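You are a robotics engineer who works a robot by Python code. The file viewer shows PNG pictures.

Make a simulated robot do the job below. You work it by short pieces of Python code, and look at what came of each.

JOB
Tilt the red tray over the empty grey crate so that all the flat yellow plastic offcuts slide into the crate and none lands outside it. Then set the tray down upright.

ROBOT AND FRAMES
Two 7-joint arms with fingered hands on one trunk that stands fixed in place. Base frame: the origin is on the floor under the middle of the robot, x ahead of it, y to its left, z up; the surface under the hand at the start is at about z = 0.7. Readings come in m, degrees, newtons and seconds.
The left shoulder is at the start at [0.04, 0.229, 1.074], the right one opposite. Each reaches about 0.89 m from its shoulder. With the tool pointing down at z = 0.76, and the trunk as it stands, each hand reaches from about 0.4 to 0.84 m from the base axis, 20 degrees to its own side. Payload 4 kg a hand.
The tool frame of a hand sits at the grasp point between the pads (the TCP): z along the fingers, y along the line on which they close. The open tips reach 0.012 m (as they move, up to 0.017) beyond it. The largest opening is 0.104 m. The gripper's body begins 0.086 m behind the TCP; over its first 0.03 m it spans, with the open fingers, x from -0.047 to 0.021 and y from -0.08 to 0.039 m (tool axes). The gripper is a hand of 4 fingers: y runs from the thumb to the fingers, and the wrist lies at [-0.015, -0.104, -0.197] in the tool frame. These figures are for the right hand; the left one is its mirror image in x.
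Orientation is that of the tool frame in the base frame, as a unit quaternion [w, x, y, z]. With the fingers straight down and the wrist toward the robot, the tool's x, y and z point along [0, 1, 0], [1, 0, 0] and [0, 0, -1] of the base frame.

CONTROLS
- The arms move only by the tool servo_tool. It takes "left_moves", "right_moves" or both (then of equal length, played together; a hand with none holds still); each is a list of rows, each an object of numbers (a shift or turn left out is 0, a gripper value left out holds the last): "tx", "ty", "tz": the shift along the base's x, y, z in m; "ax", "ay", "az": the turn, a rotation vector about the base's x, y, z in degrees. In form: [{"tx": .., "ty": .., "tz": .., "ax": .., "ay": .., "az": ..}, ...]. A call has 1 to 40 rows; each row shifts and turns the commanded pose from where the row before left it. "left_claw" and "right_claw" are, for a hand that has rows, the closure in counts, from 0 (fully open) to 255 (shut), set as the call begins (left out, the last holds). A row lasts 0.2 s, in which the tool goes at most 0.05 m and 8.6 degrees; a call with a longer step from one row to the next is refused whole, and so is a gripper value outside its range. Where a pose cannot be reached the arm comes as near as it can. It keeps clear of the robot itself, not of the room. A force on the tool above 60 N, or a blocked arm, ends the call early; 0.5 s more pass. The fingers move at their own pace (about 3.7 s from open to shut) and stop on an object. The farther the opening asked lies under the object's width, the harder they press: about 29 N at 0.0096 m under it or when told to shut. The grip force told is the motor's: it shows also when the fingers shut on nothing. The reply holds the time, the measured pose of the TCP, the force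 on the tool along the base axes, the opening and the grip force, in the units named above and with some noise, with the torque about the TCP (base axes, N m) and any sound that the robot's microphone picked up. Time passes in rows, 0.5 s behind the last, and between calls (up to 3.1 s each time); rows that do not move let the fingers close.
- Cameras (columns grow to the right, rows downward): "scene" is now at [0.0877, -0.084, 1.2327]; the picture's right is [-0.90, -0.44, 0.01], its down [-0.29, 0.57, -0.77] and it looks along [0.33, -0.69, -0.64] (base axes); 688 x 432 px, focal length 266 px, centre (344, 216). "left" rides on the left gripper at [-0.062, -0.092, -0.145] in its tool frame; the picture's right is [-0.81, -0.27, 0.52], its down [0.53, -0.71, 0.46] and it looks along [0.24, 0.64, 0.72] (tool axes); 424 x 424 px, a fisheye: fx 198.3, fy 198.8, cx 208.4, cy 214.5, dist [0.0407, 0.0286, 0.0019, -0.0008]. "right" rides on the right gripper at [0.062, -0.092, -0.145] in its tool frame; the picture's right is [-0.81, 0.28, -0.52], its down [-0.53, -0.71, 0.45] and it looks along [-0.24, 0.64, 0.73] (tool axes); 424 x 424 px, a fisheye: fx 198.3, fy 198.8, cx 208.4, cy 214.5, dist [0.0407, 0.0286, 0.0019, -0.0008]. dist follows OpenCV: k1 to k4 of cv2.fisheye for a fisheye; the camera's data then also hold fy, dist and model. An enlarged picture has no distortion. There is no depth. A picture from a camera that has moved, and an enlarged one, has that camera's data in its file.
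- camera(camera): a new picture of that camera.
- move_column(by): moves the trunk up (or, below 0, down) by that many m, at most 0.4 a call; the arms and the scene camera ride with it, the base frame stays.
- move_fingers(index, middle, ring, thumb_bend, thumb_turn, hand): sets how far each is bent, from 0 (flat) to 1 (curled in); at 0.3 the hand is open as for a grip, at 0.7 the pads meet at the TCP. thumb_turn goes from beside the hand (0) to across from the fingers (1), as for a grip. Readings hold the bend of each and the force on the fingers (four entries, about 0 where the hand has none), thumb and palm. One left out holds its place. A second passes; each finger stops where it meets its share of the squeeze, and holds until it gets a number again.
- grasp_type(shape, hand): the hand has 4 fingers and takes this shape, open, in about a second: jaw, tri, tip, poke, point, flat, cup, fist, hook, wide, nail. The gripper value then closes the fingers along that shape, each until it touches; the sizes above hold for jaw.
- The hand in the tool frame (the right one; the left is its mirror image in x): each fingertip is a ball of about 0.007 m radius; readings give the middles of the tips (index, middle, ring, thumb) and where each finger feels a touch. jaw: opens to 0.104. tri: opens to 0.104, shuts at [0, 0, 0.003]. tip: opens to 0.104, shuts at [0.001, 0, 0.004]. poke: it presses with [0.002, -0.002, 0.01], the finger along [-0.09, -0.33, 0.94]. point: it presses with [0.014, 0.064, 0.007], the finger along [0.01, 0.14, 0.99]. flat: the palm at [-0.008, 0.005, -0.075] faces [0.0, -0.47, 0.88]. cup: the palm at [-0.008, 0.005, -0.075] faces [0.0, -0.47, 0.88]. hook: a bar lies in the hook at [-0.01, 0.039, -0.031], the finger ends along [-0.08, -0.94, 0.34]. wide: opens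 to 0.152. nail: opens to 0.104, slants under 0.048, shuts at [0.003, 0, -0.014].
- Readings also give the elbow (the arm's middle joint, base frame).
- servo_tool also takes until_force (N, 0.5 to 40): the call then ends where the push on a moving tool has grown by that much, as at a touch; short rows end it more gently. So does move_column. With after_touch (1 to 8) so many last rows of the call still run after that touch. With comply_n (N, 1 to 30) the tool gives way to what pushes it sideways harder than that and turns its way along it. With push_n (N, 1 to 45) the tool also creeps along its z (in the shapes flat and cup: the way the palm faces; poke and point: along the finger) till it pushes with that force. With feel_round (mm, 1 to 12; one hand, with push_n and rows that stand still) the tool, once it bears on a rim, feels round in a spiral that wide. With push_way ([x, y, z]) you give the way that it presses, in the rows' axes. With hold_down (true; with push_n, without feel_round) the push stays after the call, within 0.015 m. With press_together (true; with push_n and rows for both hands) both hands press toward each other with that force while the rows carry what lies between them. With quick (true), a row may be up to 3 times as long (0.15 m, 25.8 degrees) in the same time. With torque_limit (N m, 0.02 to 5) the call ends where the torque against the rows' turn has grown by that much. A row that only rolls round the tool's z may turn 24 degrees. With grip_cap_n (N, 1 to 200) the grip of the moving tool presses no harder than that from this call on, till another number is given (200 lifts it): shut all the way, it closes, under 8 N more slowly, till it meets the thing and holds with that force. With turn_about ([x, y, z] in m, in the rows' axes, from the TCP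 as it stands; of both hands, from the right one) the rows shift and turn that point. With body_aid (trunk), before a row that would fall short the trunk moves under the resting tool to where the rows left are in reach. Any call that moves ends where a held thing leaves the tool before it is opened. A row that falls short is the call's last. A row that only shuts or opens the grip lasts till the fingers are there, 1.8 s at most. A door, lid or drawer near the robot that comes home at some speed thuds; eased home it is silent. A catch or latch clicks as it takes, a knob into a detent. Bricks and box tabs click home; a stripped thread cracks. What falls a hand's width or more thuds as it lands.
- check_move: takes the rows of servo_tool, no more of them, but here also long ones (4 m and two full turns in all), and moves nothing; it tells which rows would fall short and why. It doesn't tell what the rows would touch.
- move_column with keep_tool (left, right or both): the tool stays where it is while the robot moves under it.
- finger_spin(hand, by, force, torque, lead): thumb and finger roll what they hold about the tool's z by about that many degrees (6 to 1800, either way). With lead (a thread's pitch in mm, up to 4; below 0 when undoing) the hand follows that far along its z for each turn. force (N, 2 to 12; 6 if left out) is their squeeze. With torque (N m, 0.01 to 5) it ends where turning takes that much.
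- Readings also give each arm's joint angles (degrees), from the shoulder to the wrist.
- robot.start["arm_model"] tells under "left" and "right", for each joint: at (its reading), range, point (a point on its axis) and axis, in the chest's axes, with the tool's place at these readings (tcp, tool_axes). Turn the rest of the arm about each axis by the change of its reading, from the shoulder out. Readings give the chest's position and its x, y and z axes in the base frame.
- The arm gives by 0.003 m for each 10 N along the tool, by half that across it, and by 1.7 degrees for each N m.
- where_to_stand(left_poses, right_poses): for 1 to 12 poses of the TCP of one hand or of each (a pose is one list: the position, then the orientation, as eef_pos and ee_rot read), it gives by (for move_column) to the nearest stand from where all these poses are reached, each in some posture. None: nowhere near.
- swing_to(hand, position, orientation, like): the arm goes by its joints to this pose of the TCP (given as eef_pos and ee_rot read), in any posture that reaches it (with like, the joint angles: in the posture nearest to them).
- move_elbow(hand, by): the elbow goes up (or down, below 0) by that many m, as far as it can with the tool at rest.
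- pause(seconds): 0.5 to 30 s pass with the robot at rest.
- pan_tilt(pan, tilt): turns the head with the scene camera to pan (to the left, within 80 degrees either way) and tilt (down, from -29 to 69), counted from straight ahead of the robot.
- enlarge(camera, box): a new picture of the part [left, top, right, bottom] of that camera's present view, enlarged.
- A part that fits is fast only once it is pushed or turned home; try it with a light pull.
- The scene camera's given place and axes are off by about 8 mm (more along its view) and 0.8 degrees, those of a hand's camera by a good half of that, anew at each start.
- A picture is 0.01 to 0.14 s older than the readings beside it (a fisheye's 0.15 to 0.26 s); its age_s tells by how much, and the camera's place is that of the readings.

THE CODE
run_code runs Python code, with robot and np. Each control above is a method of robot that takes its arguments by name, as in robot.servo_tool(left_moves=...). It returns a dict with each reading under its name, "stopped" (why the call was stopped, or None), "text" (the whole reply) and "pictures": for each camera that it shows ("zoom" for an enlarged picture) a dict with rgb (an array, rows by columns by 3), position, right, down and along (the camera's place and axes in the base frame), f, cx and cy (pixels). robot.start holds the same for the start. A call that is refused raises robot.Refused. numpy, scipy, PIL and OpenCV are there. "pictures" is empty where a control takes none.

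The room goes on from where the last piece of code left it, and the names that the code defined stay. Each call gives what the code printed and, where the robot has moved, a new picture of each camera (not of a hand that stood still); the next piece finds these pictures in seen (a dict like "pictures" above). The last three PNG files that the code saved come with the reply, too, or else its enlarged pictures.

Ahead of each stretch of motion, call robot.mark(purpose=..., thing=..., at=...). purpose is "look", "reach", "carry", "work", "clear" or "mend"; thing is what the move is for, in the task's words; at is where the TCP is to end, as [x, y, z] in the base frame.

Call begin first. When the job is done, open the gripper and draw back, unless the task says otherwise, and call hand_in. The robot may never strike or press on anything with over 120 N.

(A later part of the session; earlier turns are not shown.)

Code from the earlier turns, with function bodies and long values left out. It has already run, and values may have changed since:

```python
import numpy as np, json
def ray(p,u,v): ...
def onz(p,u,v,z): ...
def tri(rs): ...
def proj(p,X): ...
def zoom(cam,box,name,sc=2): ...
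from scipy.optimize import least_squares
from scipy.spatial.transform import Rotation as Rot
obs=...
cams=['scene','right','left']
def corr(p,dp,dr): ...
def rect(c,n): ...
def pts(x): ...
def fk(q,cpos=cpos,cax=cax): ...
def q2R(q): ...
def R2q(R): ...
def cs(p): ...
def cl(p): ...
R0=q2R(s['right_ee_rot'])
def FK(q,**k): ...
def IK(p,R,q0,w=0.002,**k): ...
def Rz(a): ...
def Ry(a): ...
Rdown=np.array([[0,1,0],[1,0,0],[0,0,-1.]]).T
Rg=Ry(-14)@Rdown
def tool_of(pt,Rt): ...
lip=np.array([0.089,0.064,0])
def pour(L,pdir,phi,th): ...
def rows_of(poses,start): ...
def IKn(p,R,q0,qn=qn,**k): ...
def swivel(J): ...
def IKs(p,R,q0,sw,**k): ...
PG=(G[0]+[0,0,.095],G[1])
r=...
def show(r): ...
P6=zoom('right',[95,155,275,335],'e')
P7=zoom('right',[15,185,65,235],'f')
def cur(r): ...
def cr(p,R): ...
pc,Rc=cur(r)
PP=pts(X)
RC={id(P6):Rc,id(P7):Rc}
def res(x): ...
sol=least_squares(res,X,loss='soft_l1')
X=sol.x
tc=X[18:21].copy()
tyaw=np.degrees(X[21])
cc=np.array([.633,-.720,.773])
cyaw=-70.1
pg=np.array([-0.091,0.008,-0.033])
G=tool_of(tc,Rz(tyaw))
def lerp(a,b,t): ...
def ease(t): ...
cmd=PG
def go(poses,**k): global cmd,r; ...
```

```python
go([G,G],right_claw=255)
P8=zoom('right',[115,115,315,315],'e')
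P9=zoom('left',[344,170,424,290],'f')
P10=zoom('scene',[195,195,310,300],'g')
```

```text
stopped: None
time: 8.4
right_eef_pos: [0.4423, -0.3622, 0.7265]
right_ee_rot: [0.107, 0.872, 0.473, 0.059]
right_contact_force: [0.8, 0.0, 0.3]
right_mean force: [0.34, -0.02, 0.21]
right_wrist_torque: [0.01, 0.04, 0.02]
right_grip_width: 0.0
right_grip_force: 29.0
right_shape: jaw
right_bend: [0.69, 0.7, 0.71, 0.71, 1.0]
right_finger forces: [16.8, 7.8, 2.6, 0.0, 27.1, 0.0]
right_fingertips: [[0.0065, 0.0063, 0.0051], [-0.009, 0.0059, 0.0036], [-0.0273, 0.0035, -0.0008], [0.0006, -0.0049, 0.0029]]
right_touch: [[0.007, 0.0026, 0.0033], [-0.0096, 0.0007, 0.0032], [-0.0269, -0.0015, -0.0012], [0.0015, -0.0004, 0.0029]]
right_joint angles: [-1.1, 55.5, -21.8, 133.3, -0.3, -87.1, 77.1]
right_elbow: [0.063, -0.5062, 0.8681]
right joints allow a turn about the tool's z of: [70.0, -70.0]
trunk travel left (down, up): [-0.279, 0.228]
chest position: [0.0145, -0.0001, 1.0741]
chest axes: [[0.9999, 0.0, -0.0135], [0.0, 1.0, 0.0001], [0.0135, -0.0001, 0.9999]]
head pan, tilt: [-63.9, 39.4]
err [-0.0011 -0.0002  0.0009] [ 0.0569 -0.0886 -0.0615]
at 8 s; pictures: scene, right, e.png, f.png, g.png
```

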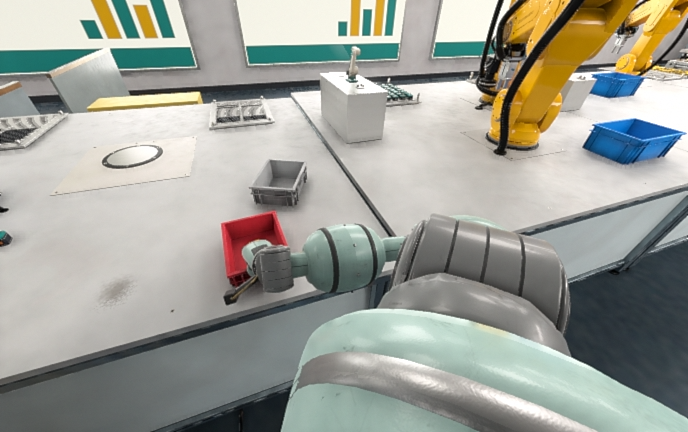

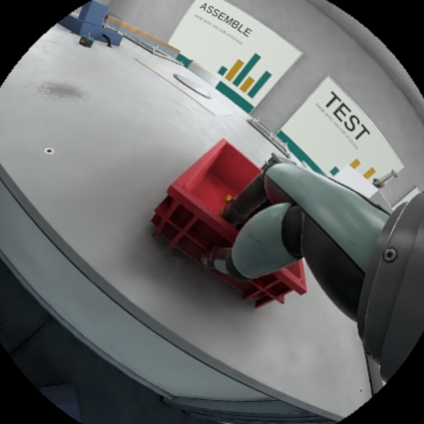

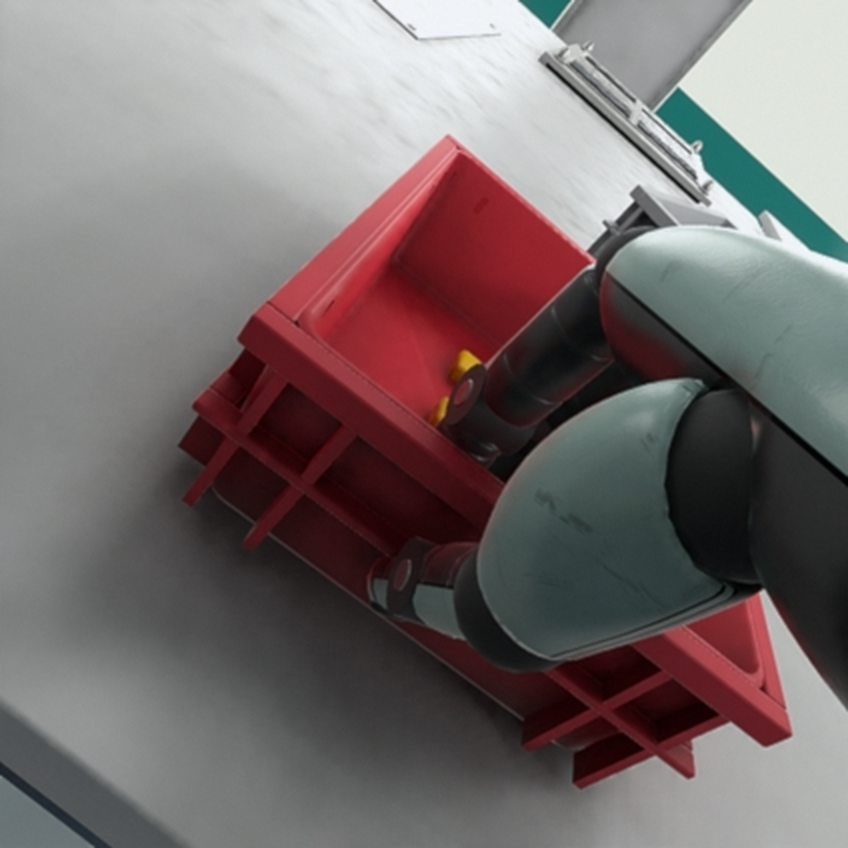

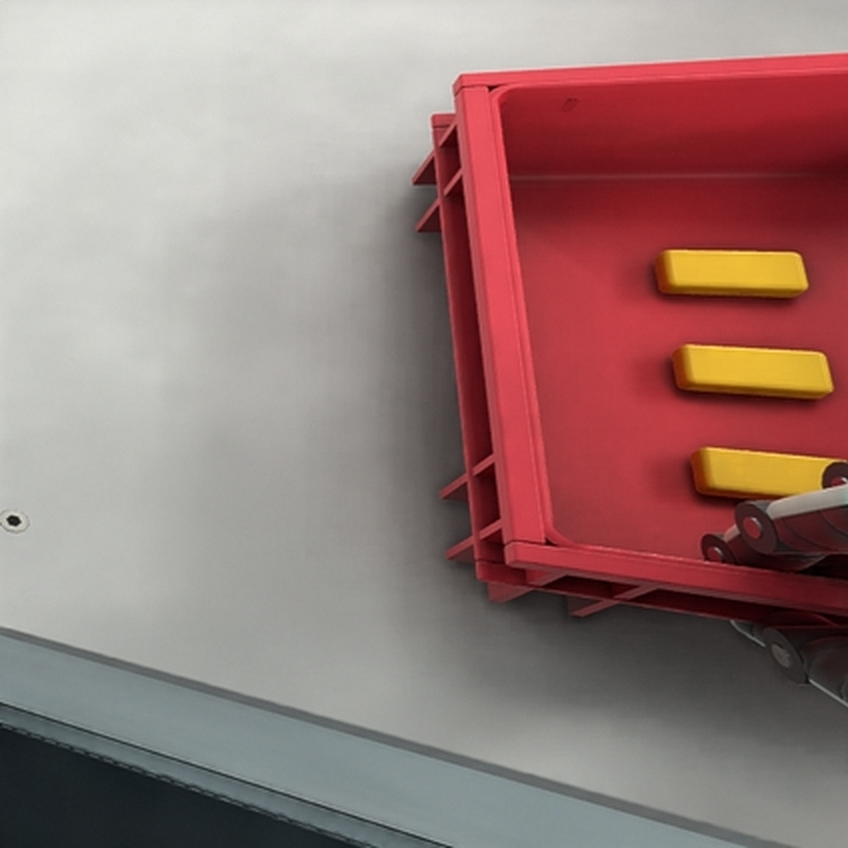

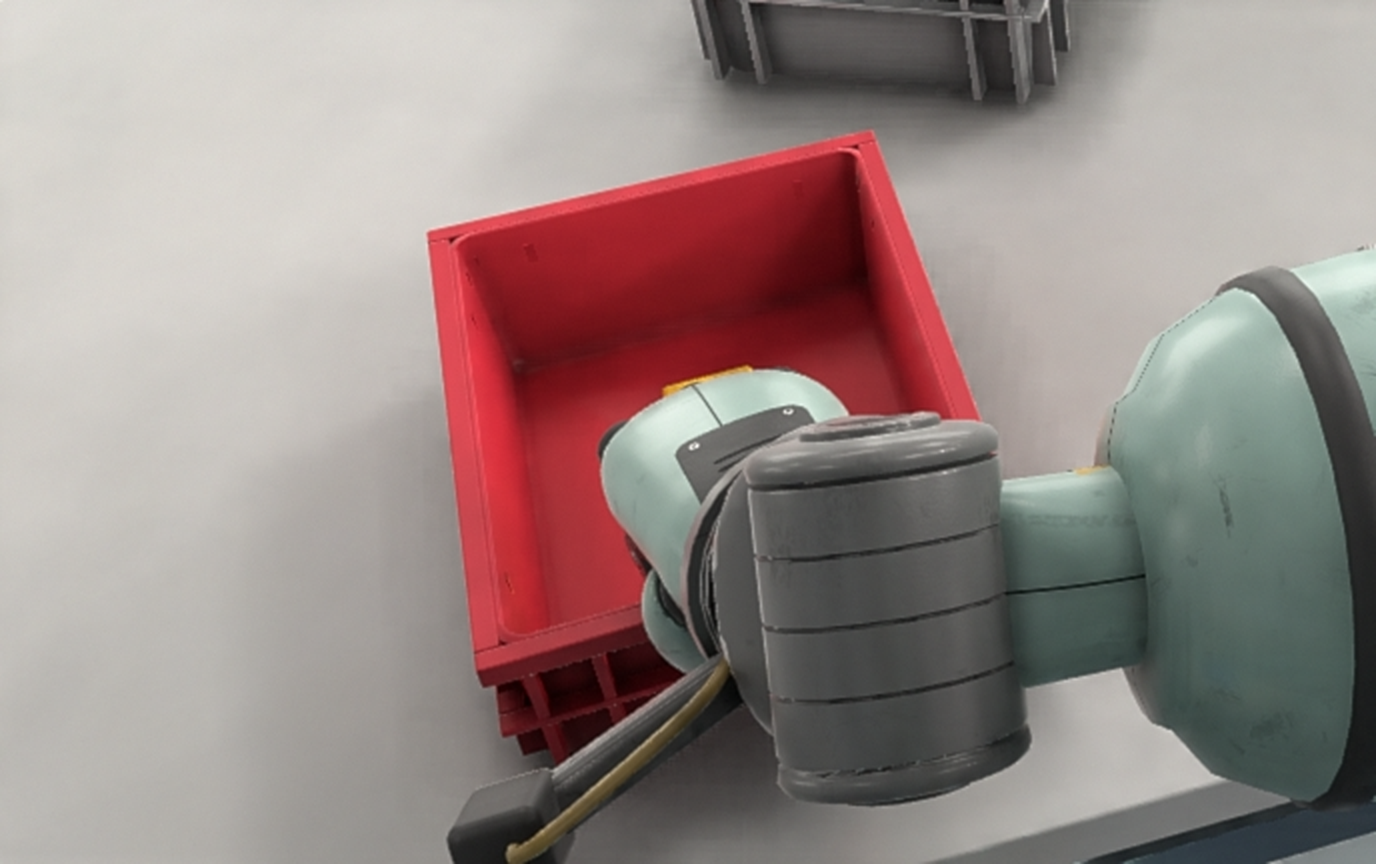

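```python
PP=pts(X);TM={k:Rz(tyaw).T@(PP[k]-tc) for k in['A','B','C','D','r1','r2']};print(TM)
def fit_tray(ob,guess):
    pc,Rc=cur(r)
    def f(x):
        Rt=Rot.from_rotvec(x[3:]).as_matrix()@guess[1];o=[]
        for c,p,d in ob:
            q=cs(p) if c=='scene' else cl(p) if c=='left' else cr(p,Rc)
            for k,(u,v) in d.items():o+=list((proj(q,guess[0]+x[:3]+Rt@TM[k])-np.array([u,v])/2))
        return o
    so=least_squares(f,np.zeros(6),loss='soft_l1');x=so.x
    pt=guess[0]+x[:3];Rt=Rot.from_rotvec(x[3:]).as_matrix()@guess[1]
    print('tray',pt,'yaw,pitch,roll',Rot.from_matrix(Rt).as_euler('ZYX',degrees=True),'res',np.abs(so.fun).max())
    print('tcp in tray',Rt.T@(pc-pt),'rel',Rot.from_matrix(Rt.T@Rc@Rdown.T).as_euler('ZYX',degrees=True))
    return pt,Rt
T1=fit_tray([('right',P8,dict(A=(449,135),D=(254,314),C=(791,733),r1=(188,503),r2=(578,786))),('scene',P10,dict(A=(428,232),B=(872,130),D=(477,668))),('left',P9,dict(A=(459,75),D=(511,559)))],(tc,Rz(tyaw)))
G1=cur(r)
robot.mark(purpose='carry',thing='red tray',at=[0.44,-0.66,0.85])
L1=(G[0]+[0,0,.085],G[1])
go([lerp(G,L1,ease(i/8)) for i in range(1,9)])
P8=zoom('right',[115,115,315,315],'e')
P9=zoom('left',[324,150,424,290],'f')
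P10=zoom('scene',[175,165,310,290],'g')
```

```text
{'A': array([0.0991, 0.0743, 0.    ]), 'B': array([ 0.0991, -0.0743,  0.    ]), 'C': array([-0.0991, -0.0743,  0.    ]), 'D': array([-0.0991,  0.0743,  0.    ]), 'r1': array([-0.0982,  0.0629, -0.056 ]), 'r2': array([-0.0987, -0.0631, -0.0538])}
tray [ 0.5074 -0.4275  0.757 ] yaw,pitch,roll [-40.8713  -0.0357   0.2434] res 2.4086817641107245
tcp in tray [-0.092   0.0067 -0.0305] rel [  7.8715 -13.9747  -0.1445]
stopped: None
time: 10.5
right_eef_pos: [0.4438, -0.3624, 0.8117]
right_ee_rot: [0.107, 0.873, 0.473, 0.058]
right_contact_force: [0.0, 0.0, -1.6]
right_wrist_torque: [0.12, 0.09, 0.01]
right_grip_width: 0.0
right_grip_force: 29.2
right_shape: jaw
right_bend: [0.68, 0.7, 0.71, 0.71, 1.0]
right_finger forces: [18.7, 7.9, 2.5, 0.1, 28.9, 0.1]
right_fingertips: [[0.0061, 0.0085, 0.0052], [-0.0088, 0.0053, 0.0041], [-0.0273, 0.0035, -0.0008], [0.0021, -0.0044, 0.003]]
right_touch: [[0.0069, 0.004, 0.0031], [-0.0082, 0.0014, 0.0018], [-0.0251, -0.0013, -0.0027], [0.0011, -0.0009, 0.0035]]
right_joint angles: [7.3, 58.7, -16.8, 140.7, 11.5, -98.2, 73.1]
right_elbow: [0.0916, -0.5175, 0.8894]
right joints allow a turn about the tool's z of: [20.0, -360.0]
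trunk travel left (down, up): [-0.279, 0.228]
chest position: [0.0147, -0.0001, 1.0751]
chest axes: [[0.9999, 0.0, -0.0137], [0.0, 1.0, 0.0001], [0.0137, -0.0001, 0.9999]]
head pan, tilt: [-63.9, 39.4]
err [ 0.0004 -0.0004  0.0011] [ 0.0149  0.0181 -0.128 ]
at 10 s; pictures: scene, right, e.png, f.png, g.png
```

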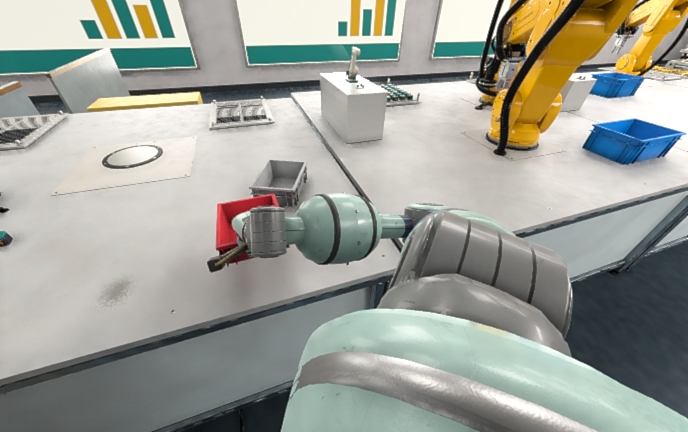

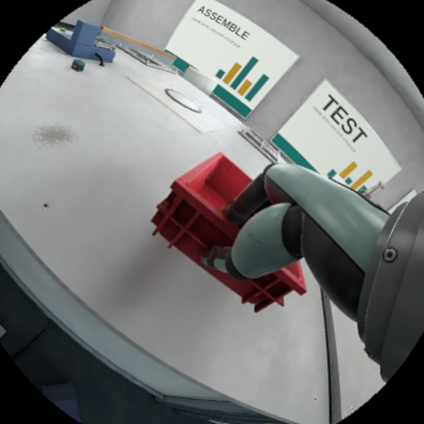

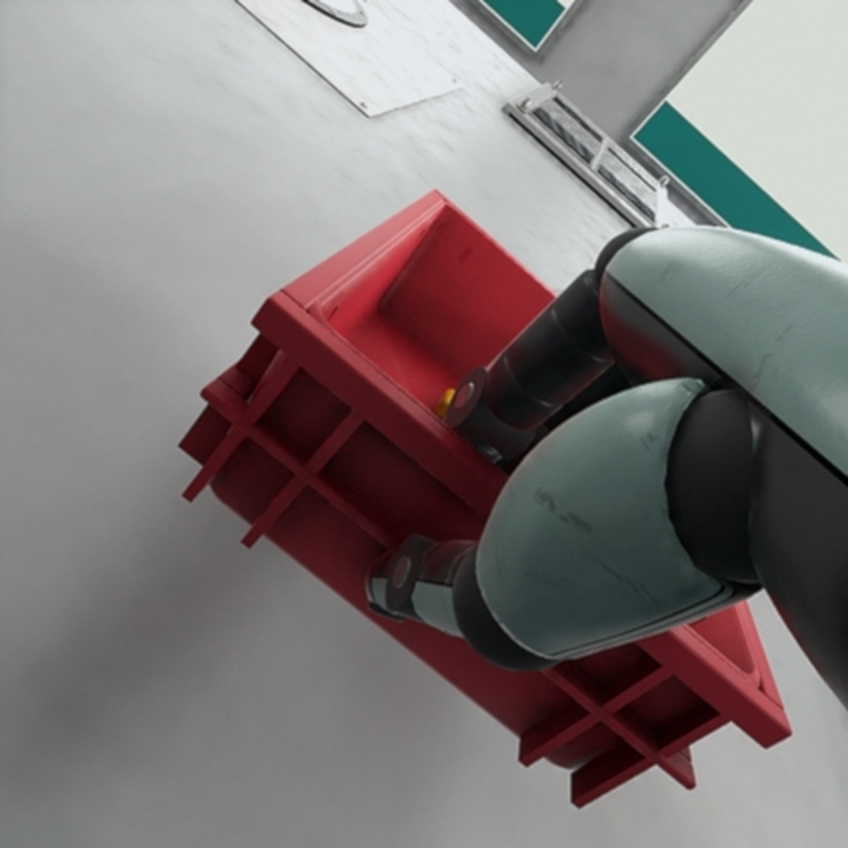

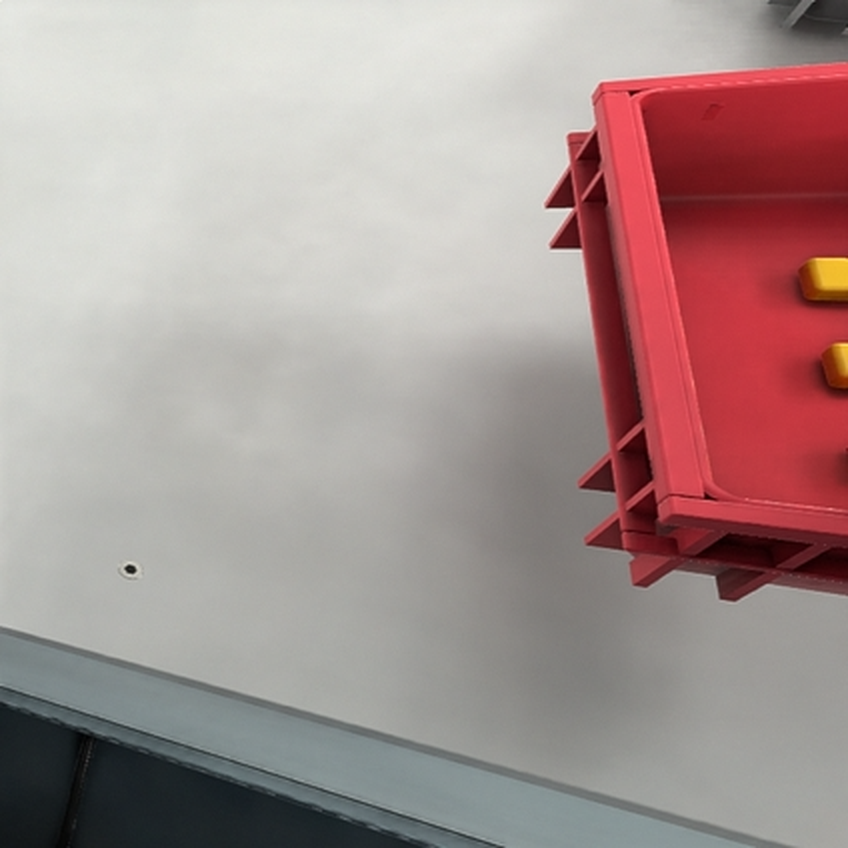

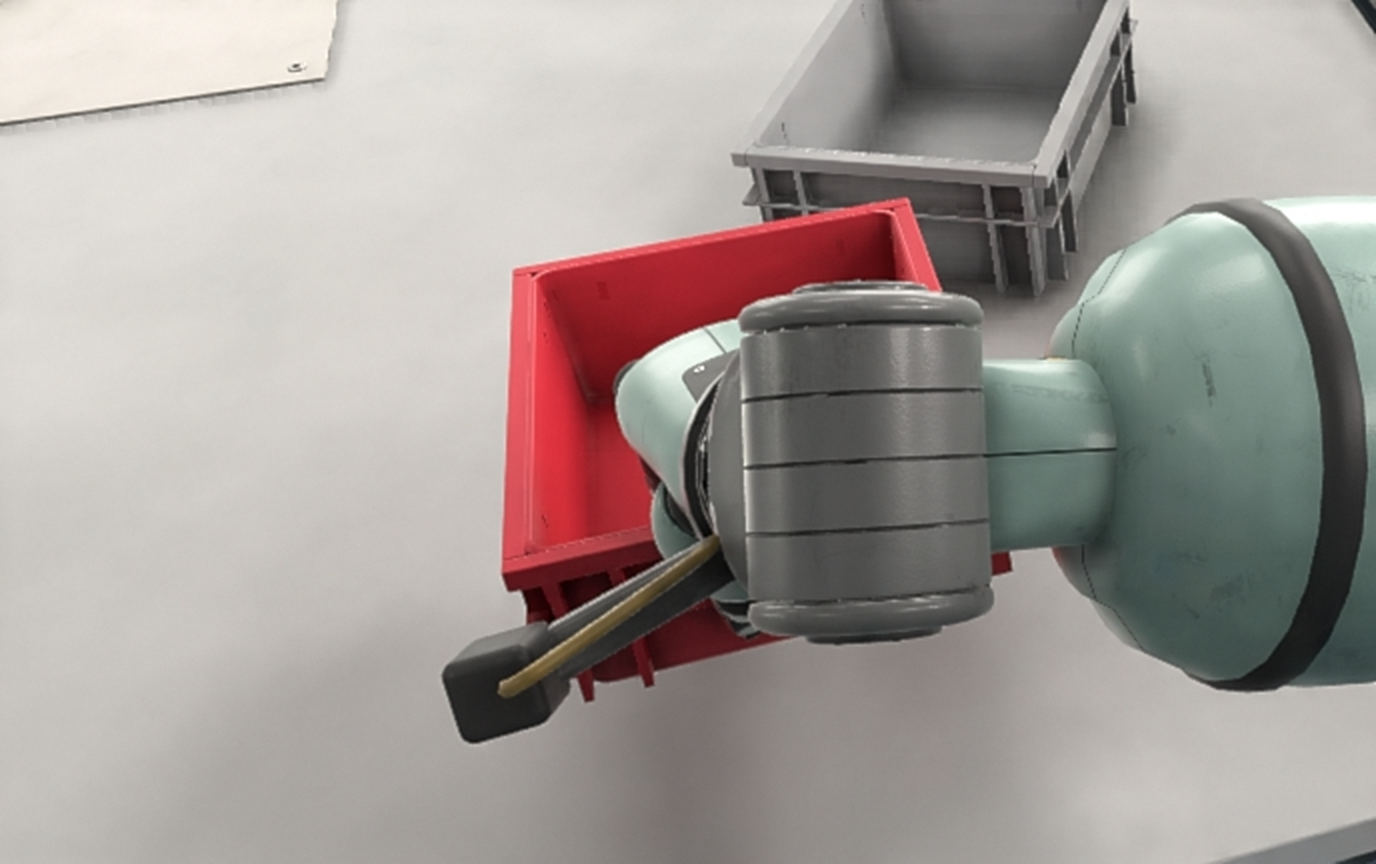

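```python
T2=fit_tray([('right',P8,dict(A=(437,189),D=(268,299),C=(791,733),r1=(187,499),r2=(576,806))),('scene',P10,dict(A=(513,270),B=(908,198),D=(502,573),r1=(588,700))),('left',P9,dict(A=(600,83),D=(668,515),r1=(640,586)))],(T1[0]+[0,0,.08],T1[1]))
```

```text
tray [ 0.507  -0.4308  0.831 ] yaw,pitch,roll [-43.366    6.8745   0.4083] res 2.1887188920663903
tcp in tray [-0.0899  0.0061 -0.0303] rel [ 10.8063 -20.6613  -1.7329]
at 10 s; pictures: none, as the robot has not moved
```

```python
from scipy.interpolate import PchipInterpolator as PC
def setgrip(T):
    global pg,Rg
    pc,Rc=cur(r);pg=T[1].T@(pc-T[0]);Rg=T[1].T@Rc
def tray_of(p,R):
    Rt=R@Rg.T;return p-Rt@pg,Rt
setgrip(T2)
gx,gy,gz=np.meshgrid(np.linspace(-.1,.1,41),np.linspace(-.075,.075,31),np.linspace(-.06,0,13),indexing='ij')
TP=np.c_[gx.ravel(),gy.ravel(),gz.ravel()];TP=TP[(abs(TP[:,0])>.099)|(abs(TP[:,1])>.074)|(TP[:,2]<-.059)]
def clear(T):
    W=(TP@T[1].T+T[0]-cc)@Rz(cyaw);best=9
    for c,h in[((.095,0),(.006,.076)),((-.095,0),(.006,.076)),((0,.07),(.101,.006)),((0,-.07),(.101,.006))]:
        d=np.maximum(np.abs(W-[c[0],c[1],-.04])-[h[0],h[1],.04],0);best=min(best,np.linalg.norm(d,axis=1).min())
    return round(best,3),round(W[:,2].min()+cc[2],3)
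phi=48;pdE=66
Lxy=cc[:2]-.022*np.array([np.cos(np.radians(pdE)),np.sin(np.radians(pdE))])
zf=PC([0,15,45,75,90,110,130,155],[.872,.868,.853,.826,.812,.799,.794,.802])
pdf=PC([0,15,45,75,100,155],[14,20,39,57,pdE,pdE])
def ppose(th):return tool_of(*pour([Lxy[0],Lxy[1],float(zf(th))],float(pdf(th)),phi,th))
def spline(keys,ts,n):
    Rr=keys[0][1]
    V=np.array([np.r_[p,Rot.from_matrix(R@Rr.T).as_rotvec()] for p,R in keys])
    f=PC(ts,V);out=[]
    tt=np.linspace(0,1,n+1);v=np.minimum(1,np.minimum(tt[1:]-.5/n,1-tt[1:]+.5/n)/(3/n));u=np.cumsum(v)/v.sum()
    for t in u:
        w=f(t*ts[-1]);out.append((w[:3],Rot.from_rotvec(w[3:]).as_matrix()@Rr))
    return out
K1=lerp(cmd,ppose(15),.2);K1=(np.r_[K1[0][:2],.858],K1[1])
path=spline([cmd,K1,ppose(15),ppose(30),ppose(45),ppose(60),ppose(75)],[0,4,15,18.5,22,25.5,29],32)
rest=[ppose(t) for t in(85,95,105,115,125,135,150)]
def report(path):
    q=np.array(r['right_joint angles'])
    for (p,R),row in zip(path,rows_of(path,cmd)):
        q,e,ea=IKs(p,R,q,62);J=FK(q)[2];v=np.array(list(row.values()))
        print(p.round(3),'step',round(np.linalg.norm(v[:3]),3),round(np.linalg.norm(v[3:]),1),'clr',*clear(tray_of(p,R)),q.round(0),'wr',J[5].round(2),'cam',(p+R@[.062,-.092,-.145]).round(2))
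report(path+rest)
print(robot.check_move(right_moves=rows_of(path+rest,cmd))['text'])
```

```text
[ 0.443 -0.365  0.813] step 0.004 0.1 clr 0.094 0.76 [   8.   57.  -17.  141.   10. -100.   72.] wr [ 0.3  -0.29  0.98] cam [ 0.37 -0.24  0.93]
[ 0.443 -0.372  0.82 ] step 0.011 0.4 clr 0.088 0.768 [  7.  57. -14. 141.  12. -99.  70.] wr [ 0.3  -0.29  0.99] cam [ 0.37 -0.25  0.94]
[ 0.443 -0.386  0.833] step 0.018 0.8 clr 0.077 0.78 [  5.  58.  -9. 141.  15. -99.  67.] wr [ 0.3  -0.31  1.  ] cam [ 0.37 -0.27  0.95]
[ 0.443 -0.403  0.846] step 0.022 1.0 clr 0.064 0.792 [  2.  60.  -2. 141.  19. -97.  64.] wr [ 0.3  -0.33  1.01] cam [ 0.37 -0.28  0.96]
[ 0.442 -0.421  0.855] step 0.021 1.1 clr 0.053 0.8 [ -2.  60.   4. 140.  23. -95.  61.] wr [ 0.3  -0.35  1.03] cam [ 0.37 -0.3   0.97]
[ 0.442 -0.442  0.86 ] step 0.021 1.1 clr 0.044 0.804 [ -6.  61.  11. 138.  26. -92.  57.] wr [ 0.3  -0.37  1.03] cam [ 0.37 -0.32  0.98]
[ 0.441 -0.466  0.863] step 0.024 1.1 clr 0.04 0.805 [-11.  61.  18. 136.  28. -88.  52.] wr [ 0.29 -0.39  1.03] cam [ 0.37 -0.35  0.98]
[ 0.441 -0.493  0.865] step 0.027 1.1 clr 0.04 0.807 [-16.  61.  25. 133.  32. -84.  48.] wr [ 0.29 -0.42  1.04] cam [ 0.37 -0.37  0.98]
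[ 0.44  -0.522  0.867] step 0.029 1.1 clr 0.038 0.807 [-20.  61.  31. 129.  35. -80.  42.] wr [ 0.29 -0.45  1.04] cam [ 0.36 -0.4   0.98]
[ 0.44  -0.552  0.868] step 0.03 1.2 clr 0.035 0.808 [-23.  61.  36. 125.  38. -77.  37.] wr [ 0.29 -0.48  1.04] cam [ 0.36 -0.44  0.98]
[ 0.439 -0.583  0.87 ] step 0.031 1.3 clr 0.036 0.808 [-25.  61.  40. 120.  42. -73.  31.] wr [ 0.29 -0.51  1.04] cam [ 0.36 -0.47  0.99]
[ 0.438 -0.613  0.871] step 0.03 1.4 clr 0.039 0.807 [-26.  62.  43. 115.  45. -70.  25.] wr [ 0.29 -0.54  1.05] cam [ 0.36 -0.5   0.99]
[ 0.438 -0.64   0.872] step 0.028 1.5 clr 0.043 0.807 [-27.  63.  45. 110.  48. -68.  19.] wr [ 0.29 -0.57  1.05] cam [ 0.36 -0.52  0.99]
[ 0.437 -0.665  0.874] step 0.025 1.7 clr 0.044 0.807 [-27.  64.  46. 105.  52. -66.  13.] wr [ 0.29 -0.6   1.05] cam [ 0.36 -0.55  0.99]
[ 0.437 -0.686  0.876] step 0.021 1.9 clr 0.044 0.806 [-27.  65.  47. 101.  55. -65.   8.] wr [ 0.29 -0.62  1.05] cam [ 0.35 -0.57  0.99]
[ 0.437 -0.702  0.879] step 0.016 2.1 clr 0.044 0.806 [-26.  67.  47.  97.  57. -64.   3.] wr [ 0.3  -0.64  1.06] cam [ 0.35 -0.59  0.99]
[ 0.437 -0.713  0.884] step 0.012 2.6 clr 0.044 0.806 [-25.  68.  46.  94.  59. -65.  -2.] wr [ 0.3  -0.65  1.07] cam [ 0.35 -0.6   1.  ]
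[ 0.438 -0.721  0.893] step 0.013 4.6 clr 0.044 0.805 [-21.  71.  44.  90.  61. -68.  -7.] wr [ 0.31 -0.66  1.08] cam [ 0.36 -0.61  1.01]
[ 0.44  -0.727  0.906] step 0.014 5.8 clr 0.042 0.803 [-14.  74.  38.  87.  62. -72. -12.] wr [ 0.32 -0.67  1.1 ] cam [ 0.36 -0.61  1.03]
[ 0.442 -0.733  0.917] step 0.013 5.6 clr 0.04 0.802 [ -5.  77.  30.  83.  62. -76. -17.] wr [ 0.34 -0.67  1.12] cam [ 0.37 -0.62  1.04]
[ 0.445 -0.74   0.926] step 0.012 5.1 clr 0.038 0.801 [  7.  78.  19.  80.  62. -78. -22.] wr [ 0.35 -0.67  1.13] cam [ 0.37 -0.62  1.05]
[ 0.45  -0.746  0.935] step 0.012 5.2 clr 0.036 0.801 [ 23.  79.   4.  76.  61. -81. -27.] wr [ 0.37 -0.68  1.15] cam [ 0.38 -0.63  1.06]
[ 0.456 -0.751  0.943] step 0.011 5.2 clr 0.034 0.8 [ 39.  79. -11.  73.  60. -83. -32.] wr [ 0.38 -0.67  1.15] cam [ 0.39 -0.63  1.06]
[ 0.462 -0.754  0.95 ] step 0.009 5.1 clr 0.032 0.799 [ 51.  78. -23.  70.  58. -84. -36.] wr [ 0.4  -0.67  1.16] cam [ 0.39 -0.63  1.07]
[ 0.468 -0.756  0.956] step 0.009 5.1 clr 0.03 0.799 [ 60.  77. -32.  68.  56. -86. -40.] wr [ 0.41 -0.67  1.17] cam [ 0.4  -0.63  1.07]
[ 0.475 -0.758  0.962] step 0.009 5.1 clr 0.028 0.798 [ 66.  75. -38.  67.  53. -87. -44.] wr [ 0.42 -0.66  1.17] cam [ 0.41 -0.63  1.08]
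[ 0.482 -0.759  0.966] step 0.008 5.0 clr 0.026 0.797 [ 70.  73. -41.  66.  51. -87. -48.] wr [ 0.44 -0.65  1.17] cam [ 0.42 -0.63  1.08]
[ 0.489 -0.758  0.97 ] step 0.008 4.9 clr 0.025 0.796 [ 71.  72. -43.  66.  48. -88. -51.] wr [ 0.45 -0.64  1.17] cam [ 0.42 -0.62  1.08]
[ 0.496 -0.755  0.973] step 0.008 4.9 clr 0.024 0.796 [ 71.  70. -44.  66.  44. -89. -53.] wr [ 0.46 -0.63  1.17] cam [ 0.43 -0.62  1.07]
[ 0.502 -0.752  0.974] step 0.007 4.1 clr 0.023 0.796 [ 71.  69. -43.  67.  42. -90. -55.] wr [ 0.47 -0.62  1.17] cam [ 0.43 -0.61  1.07]
[ 0.505 -0.75   0.975] step 0.004 2.4 clr 0.023 0.795 [ 70.  69. -43.  68.  40. -90. -56.] wr [ 0.47 -0.61  1.16] cam [ 0.44 -0.61  1.07]
[ 0.506 -0.749  0.975] step 0.001 0.8 clr 0.023 0.795 [ 70.  68. -43.  68.  39. -90. -56.] wr [ 0.47 -0.61  1.16] cam [ 0.44 -0.61  1.07]
[ 0.52  -0.735  0.976] step 0.02 11.1 clr 0.023 0.796 [ 66.  66. -40.  73.  30. -92. -60.] wr [ 0.49 -0.57  1.14] cam [ 0.45 -0.59  1.05]
[ 0.532 -0.715  0.973] step 0.023 10.6 clr 0.026 0.793 [ 60.  63. -38.  78.  20. -94. -64.] wr [ 0.5  -0.53  1.11] cam [ 0.45 -0.56  1.03]
[ 0.543 -0.69   0.966] step 0.029 10.0 clr 0.029 0.786 [ 57.  58. -38.  81.   8. -97. -65.] wr [ 0.52 -0.48  1.08] cam [ 0.47 -0.53  1.01]
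[ 0.555 -0.664  0.957] step 0.03 10.0 clr 0.033 0.783 [ 54.  53. -40.  81.  -4. -99. -67.] wr [ 0.54 -0.44  1.03] cam [ 0.48 -0.5   0.98]
[ 0.566 -0.639  0.945] step 0.03 10.0 clr 0.037 0.782 [  52.   48.  -43.   78.  -15. -100.  -68.] wr [ 0.55 -0.41  0.99] cam [ 0.49 -0.47  0.94]
[ 0.576 -0.616  0.931] step 0.029 10.0 clr 0.04 0.783 [  50.   43.  -45.   74.  -26. -100.  -70.] wr [ 0.57 -0.38  0.93] cam [ 0.5  -0.45  0.91]
[ 0.589 -0.587  0.907] step 0.04 15.0 clr 0.044 0.791 [ 48.  37. -48.  64. -41. -98. -70.] wr [ 0.58 -0.36  0.86] cam [ 0.51 -0.43  0.85]
every row is in reach
right fingertips at the last pose, as now bent (base frame): [[0.586, -0.597, 0.903], [0.599, -0.592, 0.909], [0.616, -0.585, 0.912], [0.585, -0.586, 0.912]]
at 10 s; pictures: scene
```

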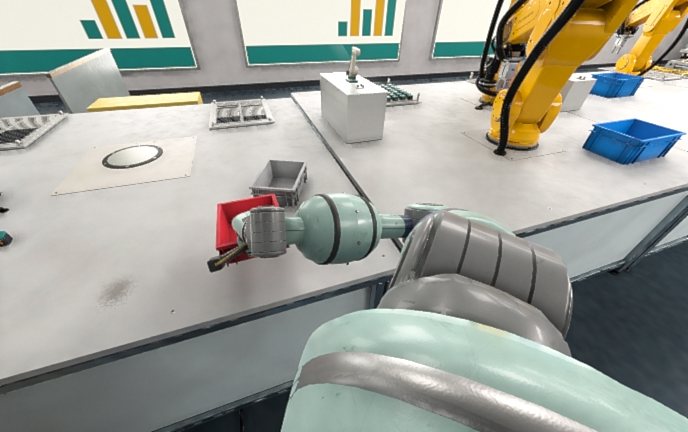

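```python
path=spline([cmd,K1,ppose(15),ppose(30),ppose(45)],[0,4,15,18.5,22],25)
robot.mark(purpose='carry',thing='red tray',at=[float(v) for v in path[-1][0]])
go(path)
P8=zoom('right',[115,115,315,315],'e')
P10=zoom('scene',[215,100,395,215],'g')
```

```text
stopped: None
time: 16.4
right_eef_pos: [0.4586, -0.7538, 0.9455]
right_ee_rot: [0.08, 0.636, 0.721, -0.264]
right_contact_force: [0.0, 0.1, -2.0]
right_wrist_torque: [0.03, 0.15, -0.01]
right_grip_width: 0.0
right_grip_force: 29.1
right_shape: jaw
right_bend: [0.7, 0.7, 0.7, 0.71, 1.0]
right_finger forces: [18.4, 8.8, 4.7, 0.1, 31.5, 0.1]
right_fingertips: [[0.0058, 0.0073, 0.0042], [-0.0089, 0.0062, 0.0041], [-0.028, 0.0049, 0.0008], [0.0011, -0.0057, 0.0029]]
right_touch: [[0.0057, 0.0035, 0.0032], [-0.0095, 0.0019, 0.0013], [-0.0275, 0.0011, -0.0013], [0.0003, -0.0015, 0.0037]]
right_joint angles: [-27.7, 98.2, 31.5, 71.0, 80.6, -66.3, -28.2]
right_elbow: [0.0946, -0.5689, 1.1176]
right joints allow a turn about the tool's z of: [140.0, -40.0]
trunk travel left (down, up): [-0.279, 0.228]
chest position: [0.0137, -0.0005, 1.0749]
chest axes: [[0.9999, 0.0, -0.0136], [0.0, 1.0, 0.0002], [0.0136, -0.0002, 0.9999]]
head pan, tilt: [-63.9, 39.4]
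err [-0.0001 -0.001  -0.0011] [0.1344 0.0821 0.1347]
at 16 s; pictures: scene, right, e.png, g.png
```

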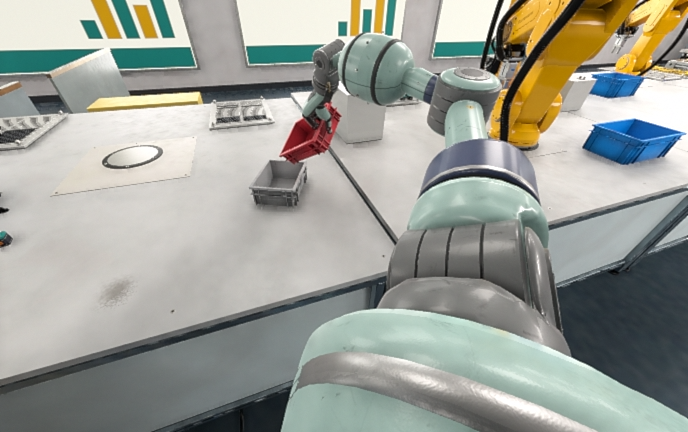

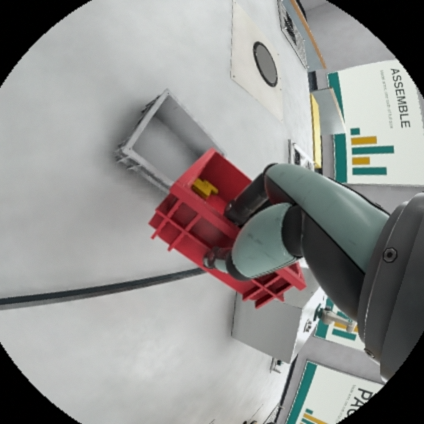

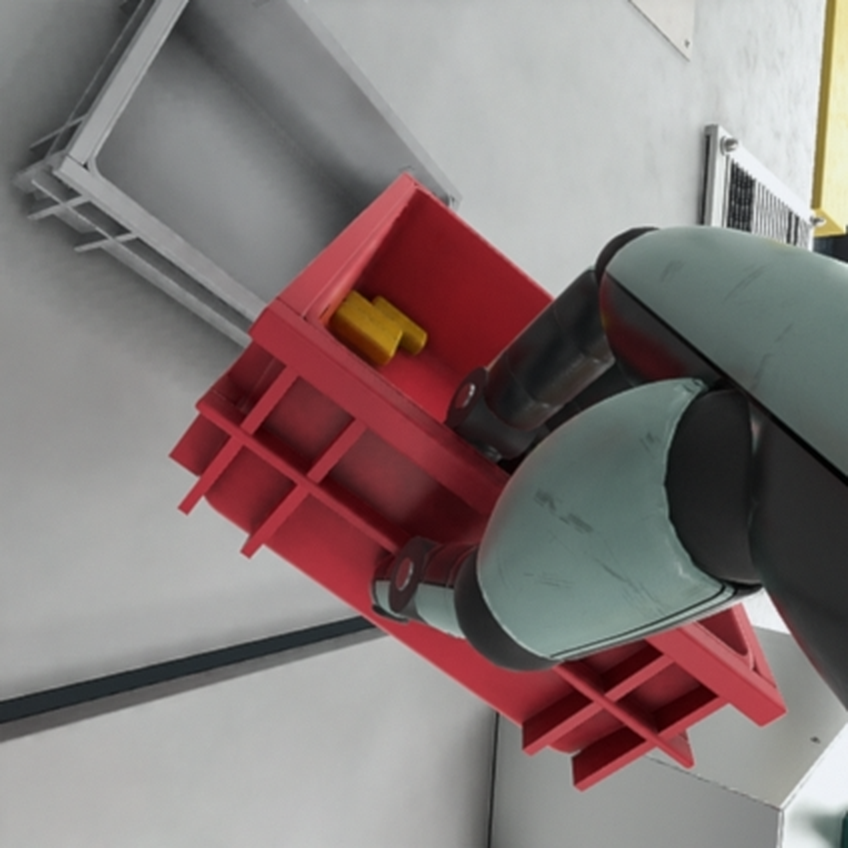

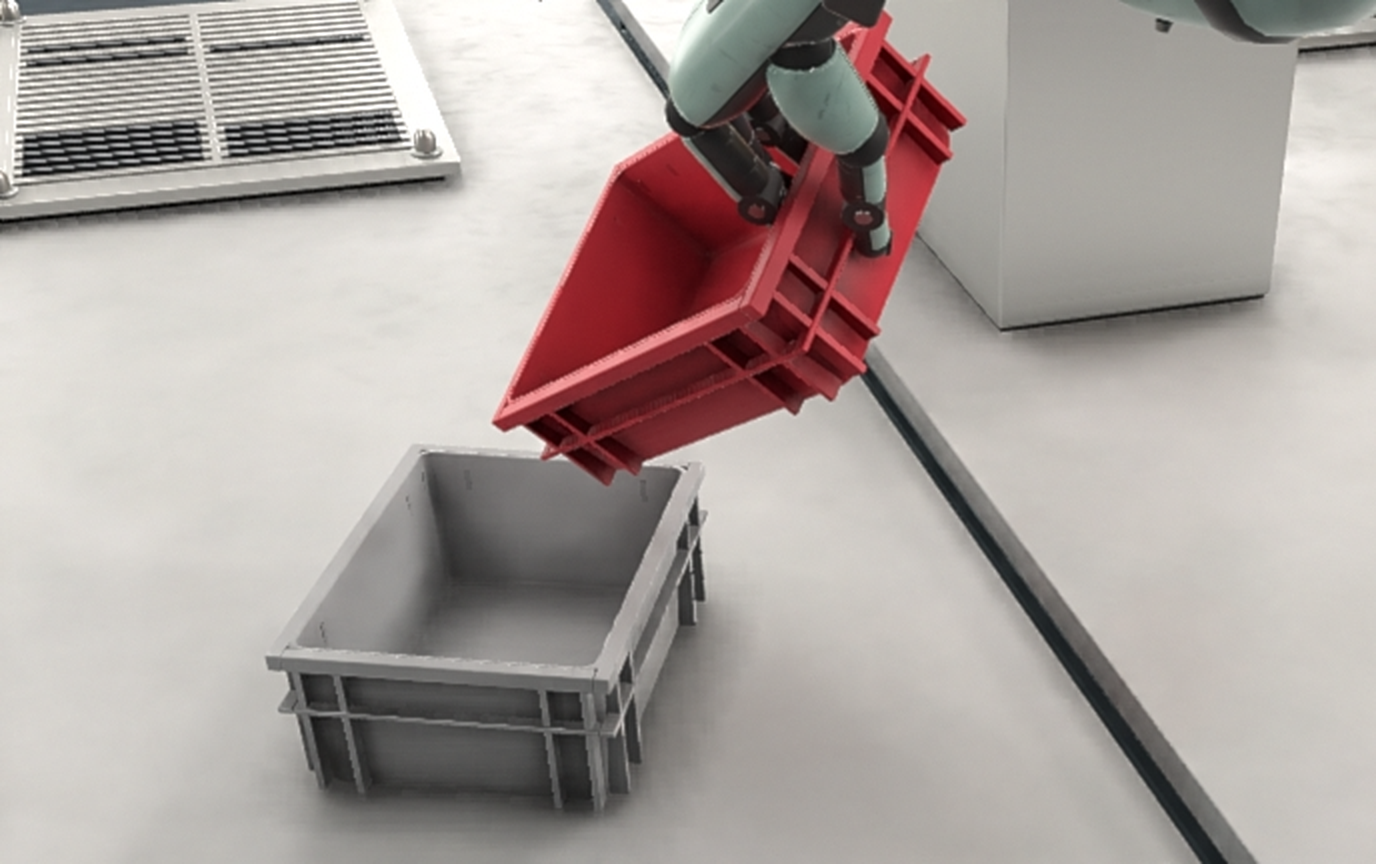

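```python
T3=fit_tray([('right',P8,dict(A=(406,172),D=(261,316),C=(787,711),r1=(182,511),r2=(579,789))),('scene',P10,dict(A=(492,422),B=(617,164),D=(750,314),r1=(878,331),r2=(950,156)))],tray_of(*cur(r)))
print('lip',T3[0]+T3[1]@lip,'g in tray',T3[1].T@[0,0,-1])
P11=zoom('right',[100,70,240,210],'f')
for k in['gA','gB','gC','gD','r4']:print(k,proj(cr(P11,cur(r)[1]),PP[k])*2)
setgrip(T3)
rest=[ppose(t) for t in np.arange(50,146,4)]
print(robot.check_move(right_moves=rows_of(rest,cmd))['text'])
```

```text
tray [ 0.5528 -0.7638  0.9237] yaw,pitch,roll [-13.9669  30.5344 -34.9908] res 22.440353530084195
tcp in tray [-0.0919  0.0059 -0.0312] rel [  6.1962 -20.3066  -0.9937]
lip [ 0.6217 -0.7269  0.8469] g in tray [ 0.5081  0.4939 -0.7056]
gA [450.3654 190.7167]
gB [240.8418 534.5148]
gC [648.5817 845.8275]
gD [756.8078 572.9689]
r4 [182.367  551.9948]
right hand would fall short: row 22, 23, 24 (row 22: joint 1, 2 at its end (1 is at the shoulder); short by 0.013 m and 4.0 degrees; another posture of the arm reaches the last pose; with body_aid the robot looks for a place from which the rows are in reach)
right fingertips at the last pose, as now bent (base frame): [[0.579, -0.609, 0.917], [0.592, -0.605, 0.924], [0.609, -0.599, 0.93], [0.578, -0.6, 0.927]]
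at 16 s; pictures: scene, f.png
```

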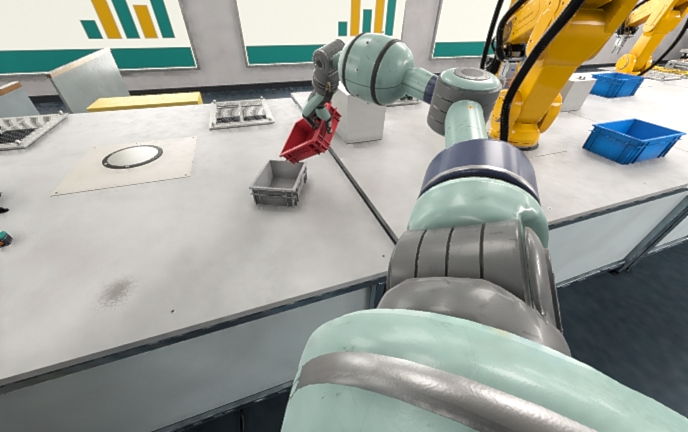

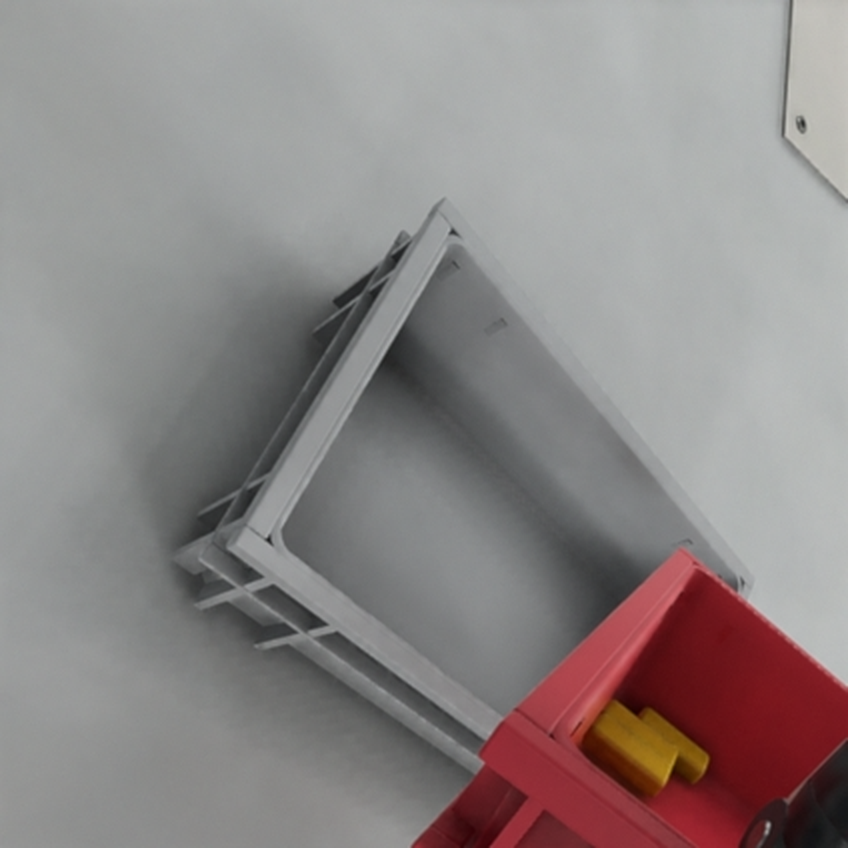

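```python
T3=fit_tray([('right',P8,dict(A=(406,172),D=(261,316),C=(787,711),r1=(182,511),r2=(579,789))),('scene',P10,dict(A=(492,422),B=(617,164),D=(750,314),r2=(966,122)))],tray_of(*cur(r)))
setgrip(T3)
for pdE in(74,82,90):
    Lxy=cc[:2]-.022*np.array([np.cos(np.radians(pdE)),np.sin(np.radians(pdE))])
    pdf=PC([0,15,45,75,105,155],[14,20,39,39+(pdE-39)*.6,pdE,pdE])
    rest=[ppose(t) for t in np.arange(50,151,5)]+[ppose(t) for t in(120,90,60,30)]+[L1,G]
    print(pdE,robot.check_move(right_moves=rows_of(rest,cmd))['text'].split('\n')[0])
```

```text
tray [ 0.5529 -0.7637  0.9238] yaw,pitch,roll [-14.1474  30.4981 -35.1744] res 4.137257308898711
tcp in tray [-0.0918  0.0057 -0.0314] rel [  6.3129 -20.3759  -0.9032]
74 right hand would fall short: row 19, 20, 21, 22 (row 19: joint 1, 2 at its end (1 is at the shoulder); short by 0.009 m and 3.0 degrees; another posture of the arm reaches the last pose; with body_aid the robot looks for a place from which the rows are in reach)
82 right hand would fall short: row 20, 21 (row 20: joint 1, 2 at its end (1 is at the shoulder); short by 0.008 m and 3.0 degrees; another posture of the arm reaches the last pose; with body_aid the robot looks for a place from which the rows are in reach)
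90 right hand would fall short: row 21 (row 21: joint 1 at its end (1 is at the shoulder); short by 0.01 m and 4.0 degrees; another posture of the arm reaches the last pose; with body_aid the robot looks for a place from which the rows are in reach)
at 16 s; pictures: scene
```

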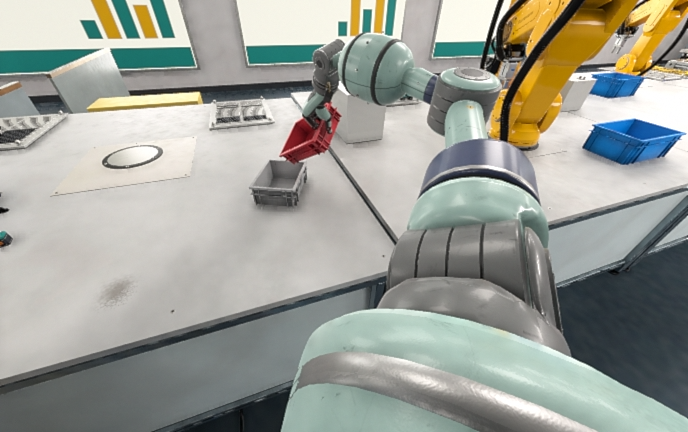

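```python
pdE=80
Lxy=cc[:2]-.022*np.array([np.cos(np.radians(pdE)),np.sin(np.radians(pdE))])
pdf=PC([0,15,45,75,105,155],[14,20,39,39+(pdE-39)*.6,pdE,pdE])
def prof(n,k=2.5):
    tt=(np.arange(n)+.5);v=np.minimum(1,np.minimum(tt,n-tt)/k);return np.cumsum(v)/v.sum()
def tilt_path(a,b,n):
    s0=ppose(a);dp=cmd[0]-s0[0];dr=Rot.from_matrix(cmd[1]@s0[1].T).as_rotvec();out=[]
    for u in prof(n):
        p,R=ppose(a+(b-a)*u);w=1-ease(min(1,u*1.8))
        out.append((p+dp*w,Rot.from_rotvec(dr*w).as_matrix()@R))
    return out
path=tilt_path(45,88,12)
print([clear(tray_of(*k))[0] for k in path],[round(np.linalg.norm(list(w.values())[3:]),1) for w in rows_of(path,cmd)])
robot.mark(purpose='work',thing='red tray over the grey crate',at=[float(v) for v in ppose(132)[0]])
go(path)
P8=zoom('right',[115,95,335,315],'e')
P10=zoom('scene',[195,90,395,215],'g')
```

```text
[np.float64(0.03), np.float64(0.029), np.float64(0.028), np.float64(0.027), np.float64(0.027), np.float64(0.027), np.float64(0.027), np.float64(0.027), np.float64(0.027), np.float64(0.028), np.float64(0.029), np.float64(0.029)] [np.float64(1.1), np.float64(3.3), np.float64(5.4), np.float64(5.4), np.float64(5.5), np.float64(5.6), np.float64(5.7), np.float64(5.5), np.float64(5.5), np.float64(5.6), np.float64(3.3), np.float64(1.1)]
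stopped: None
time: 20.0
right_eef_pos: [0.5267, -0.7495, 0.9767]
right_ee_rot: [0.214, 0.317, 0.737, -0.558]
right_contact_force: [-0.1, 0.1, -1.8]
right_wrist_torque: [0.01, 0.11, -0.01]
right_grip_width: 0.0
right_grip_force: 29.2
right_shape: jaw
right_bend: [0.7, 0.7, 0.7, 0.7, 1.0]
right_finger forces: [16.3, 6.2, 4.9, 0.1, 26.3, 0.0]
right_fingertips: [[0.0059, 0.0065, 0.0038], [-0.0123, 0.0059, 0.0044], [-0.0281, 0.0063, 0.0001], [-0.0001, -0.0063, 0.0025]]
right_touch: [[0.006, 0.0015, 0.0032], [-0.011, 0.0006, 0.0041], [-0.0269, 0.0022, -0.0009], [-0.0002, -0.0007, 0.0037]]
right_joint angles: [-36.3, 112.1, 22.9, 78.9, 60.9, -57.4, -42.0]
right_elbow: [0.147, -0.5396, 1.1732]
right joints allow a turn about the tool's z of: [130.0, -60.0]
trunk travel left (down, up): [-0.279, 0.228]
chest position: [0.0138, -0.0006, 1.0745]
chest axes: [[0.9999, 0.0, -0.0137], [0.0, 1.0, 0.0003], [0.0137, -0.0003, 0.9999]]
head pan, tilt: [-63.9, 39.4]
err [-0.0004 -0.0004 -0.0001] [ 0.25   -0.0378  0.1019]
at 20 s; pictures: scene, right, e.png, g.png
```

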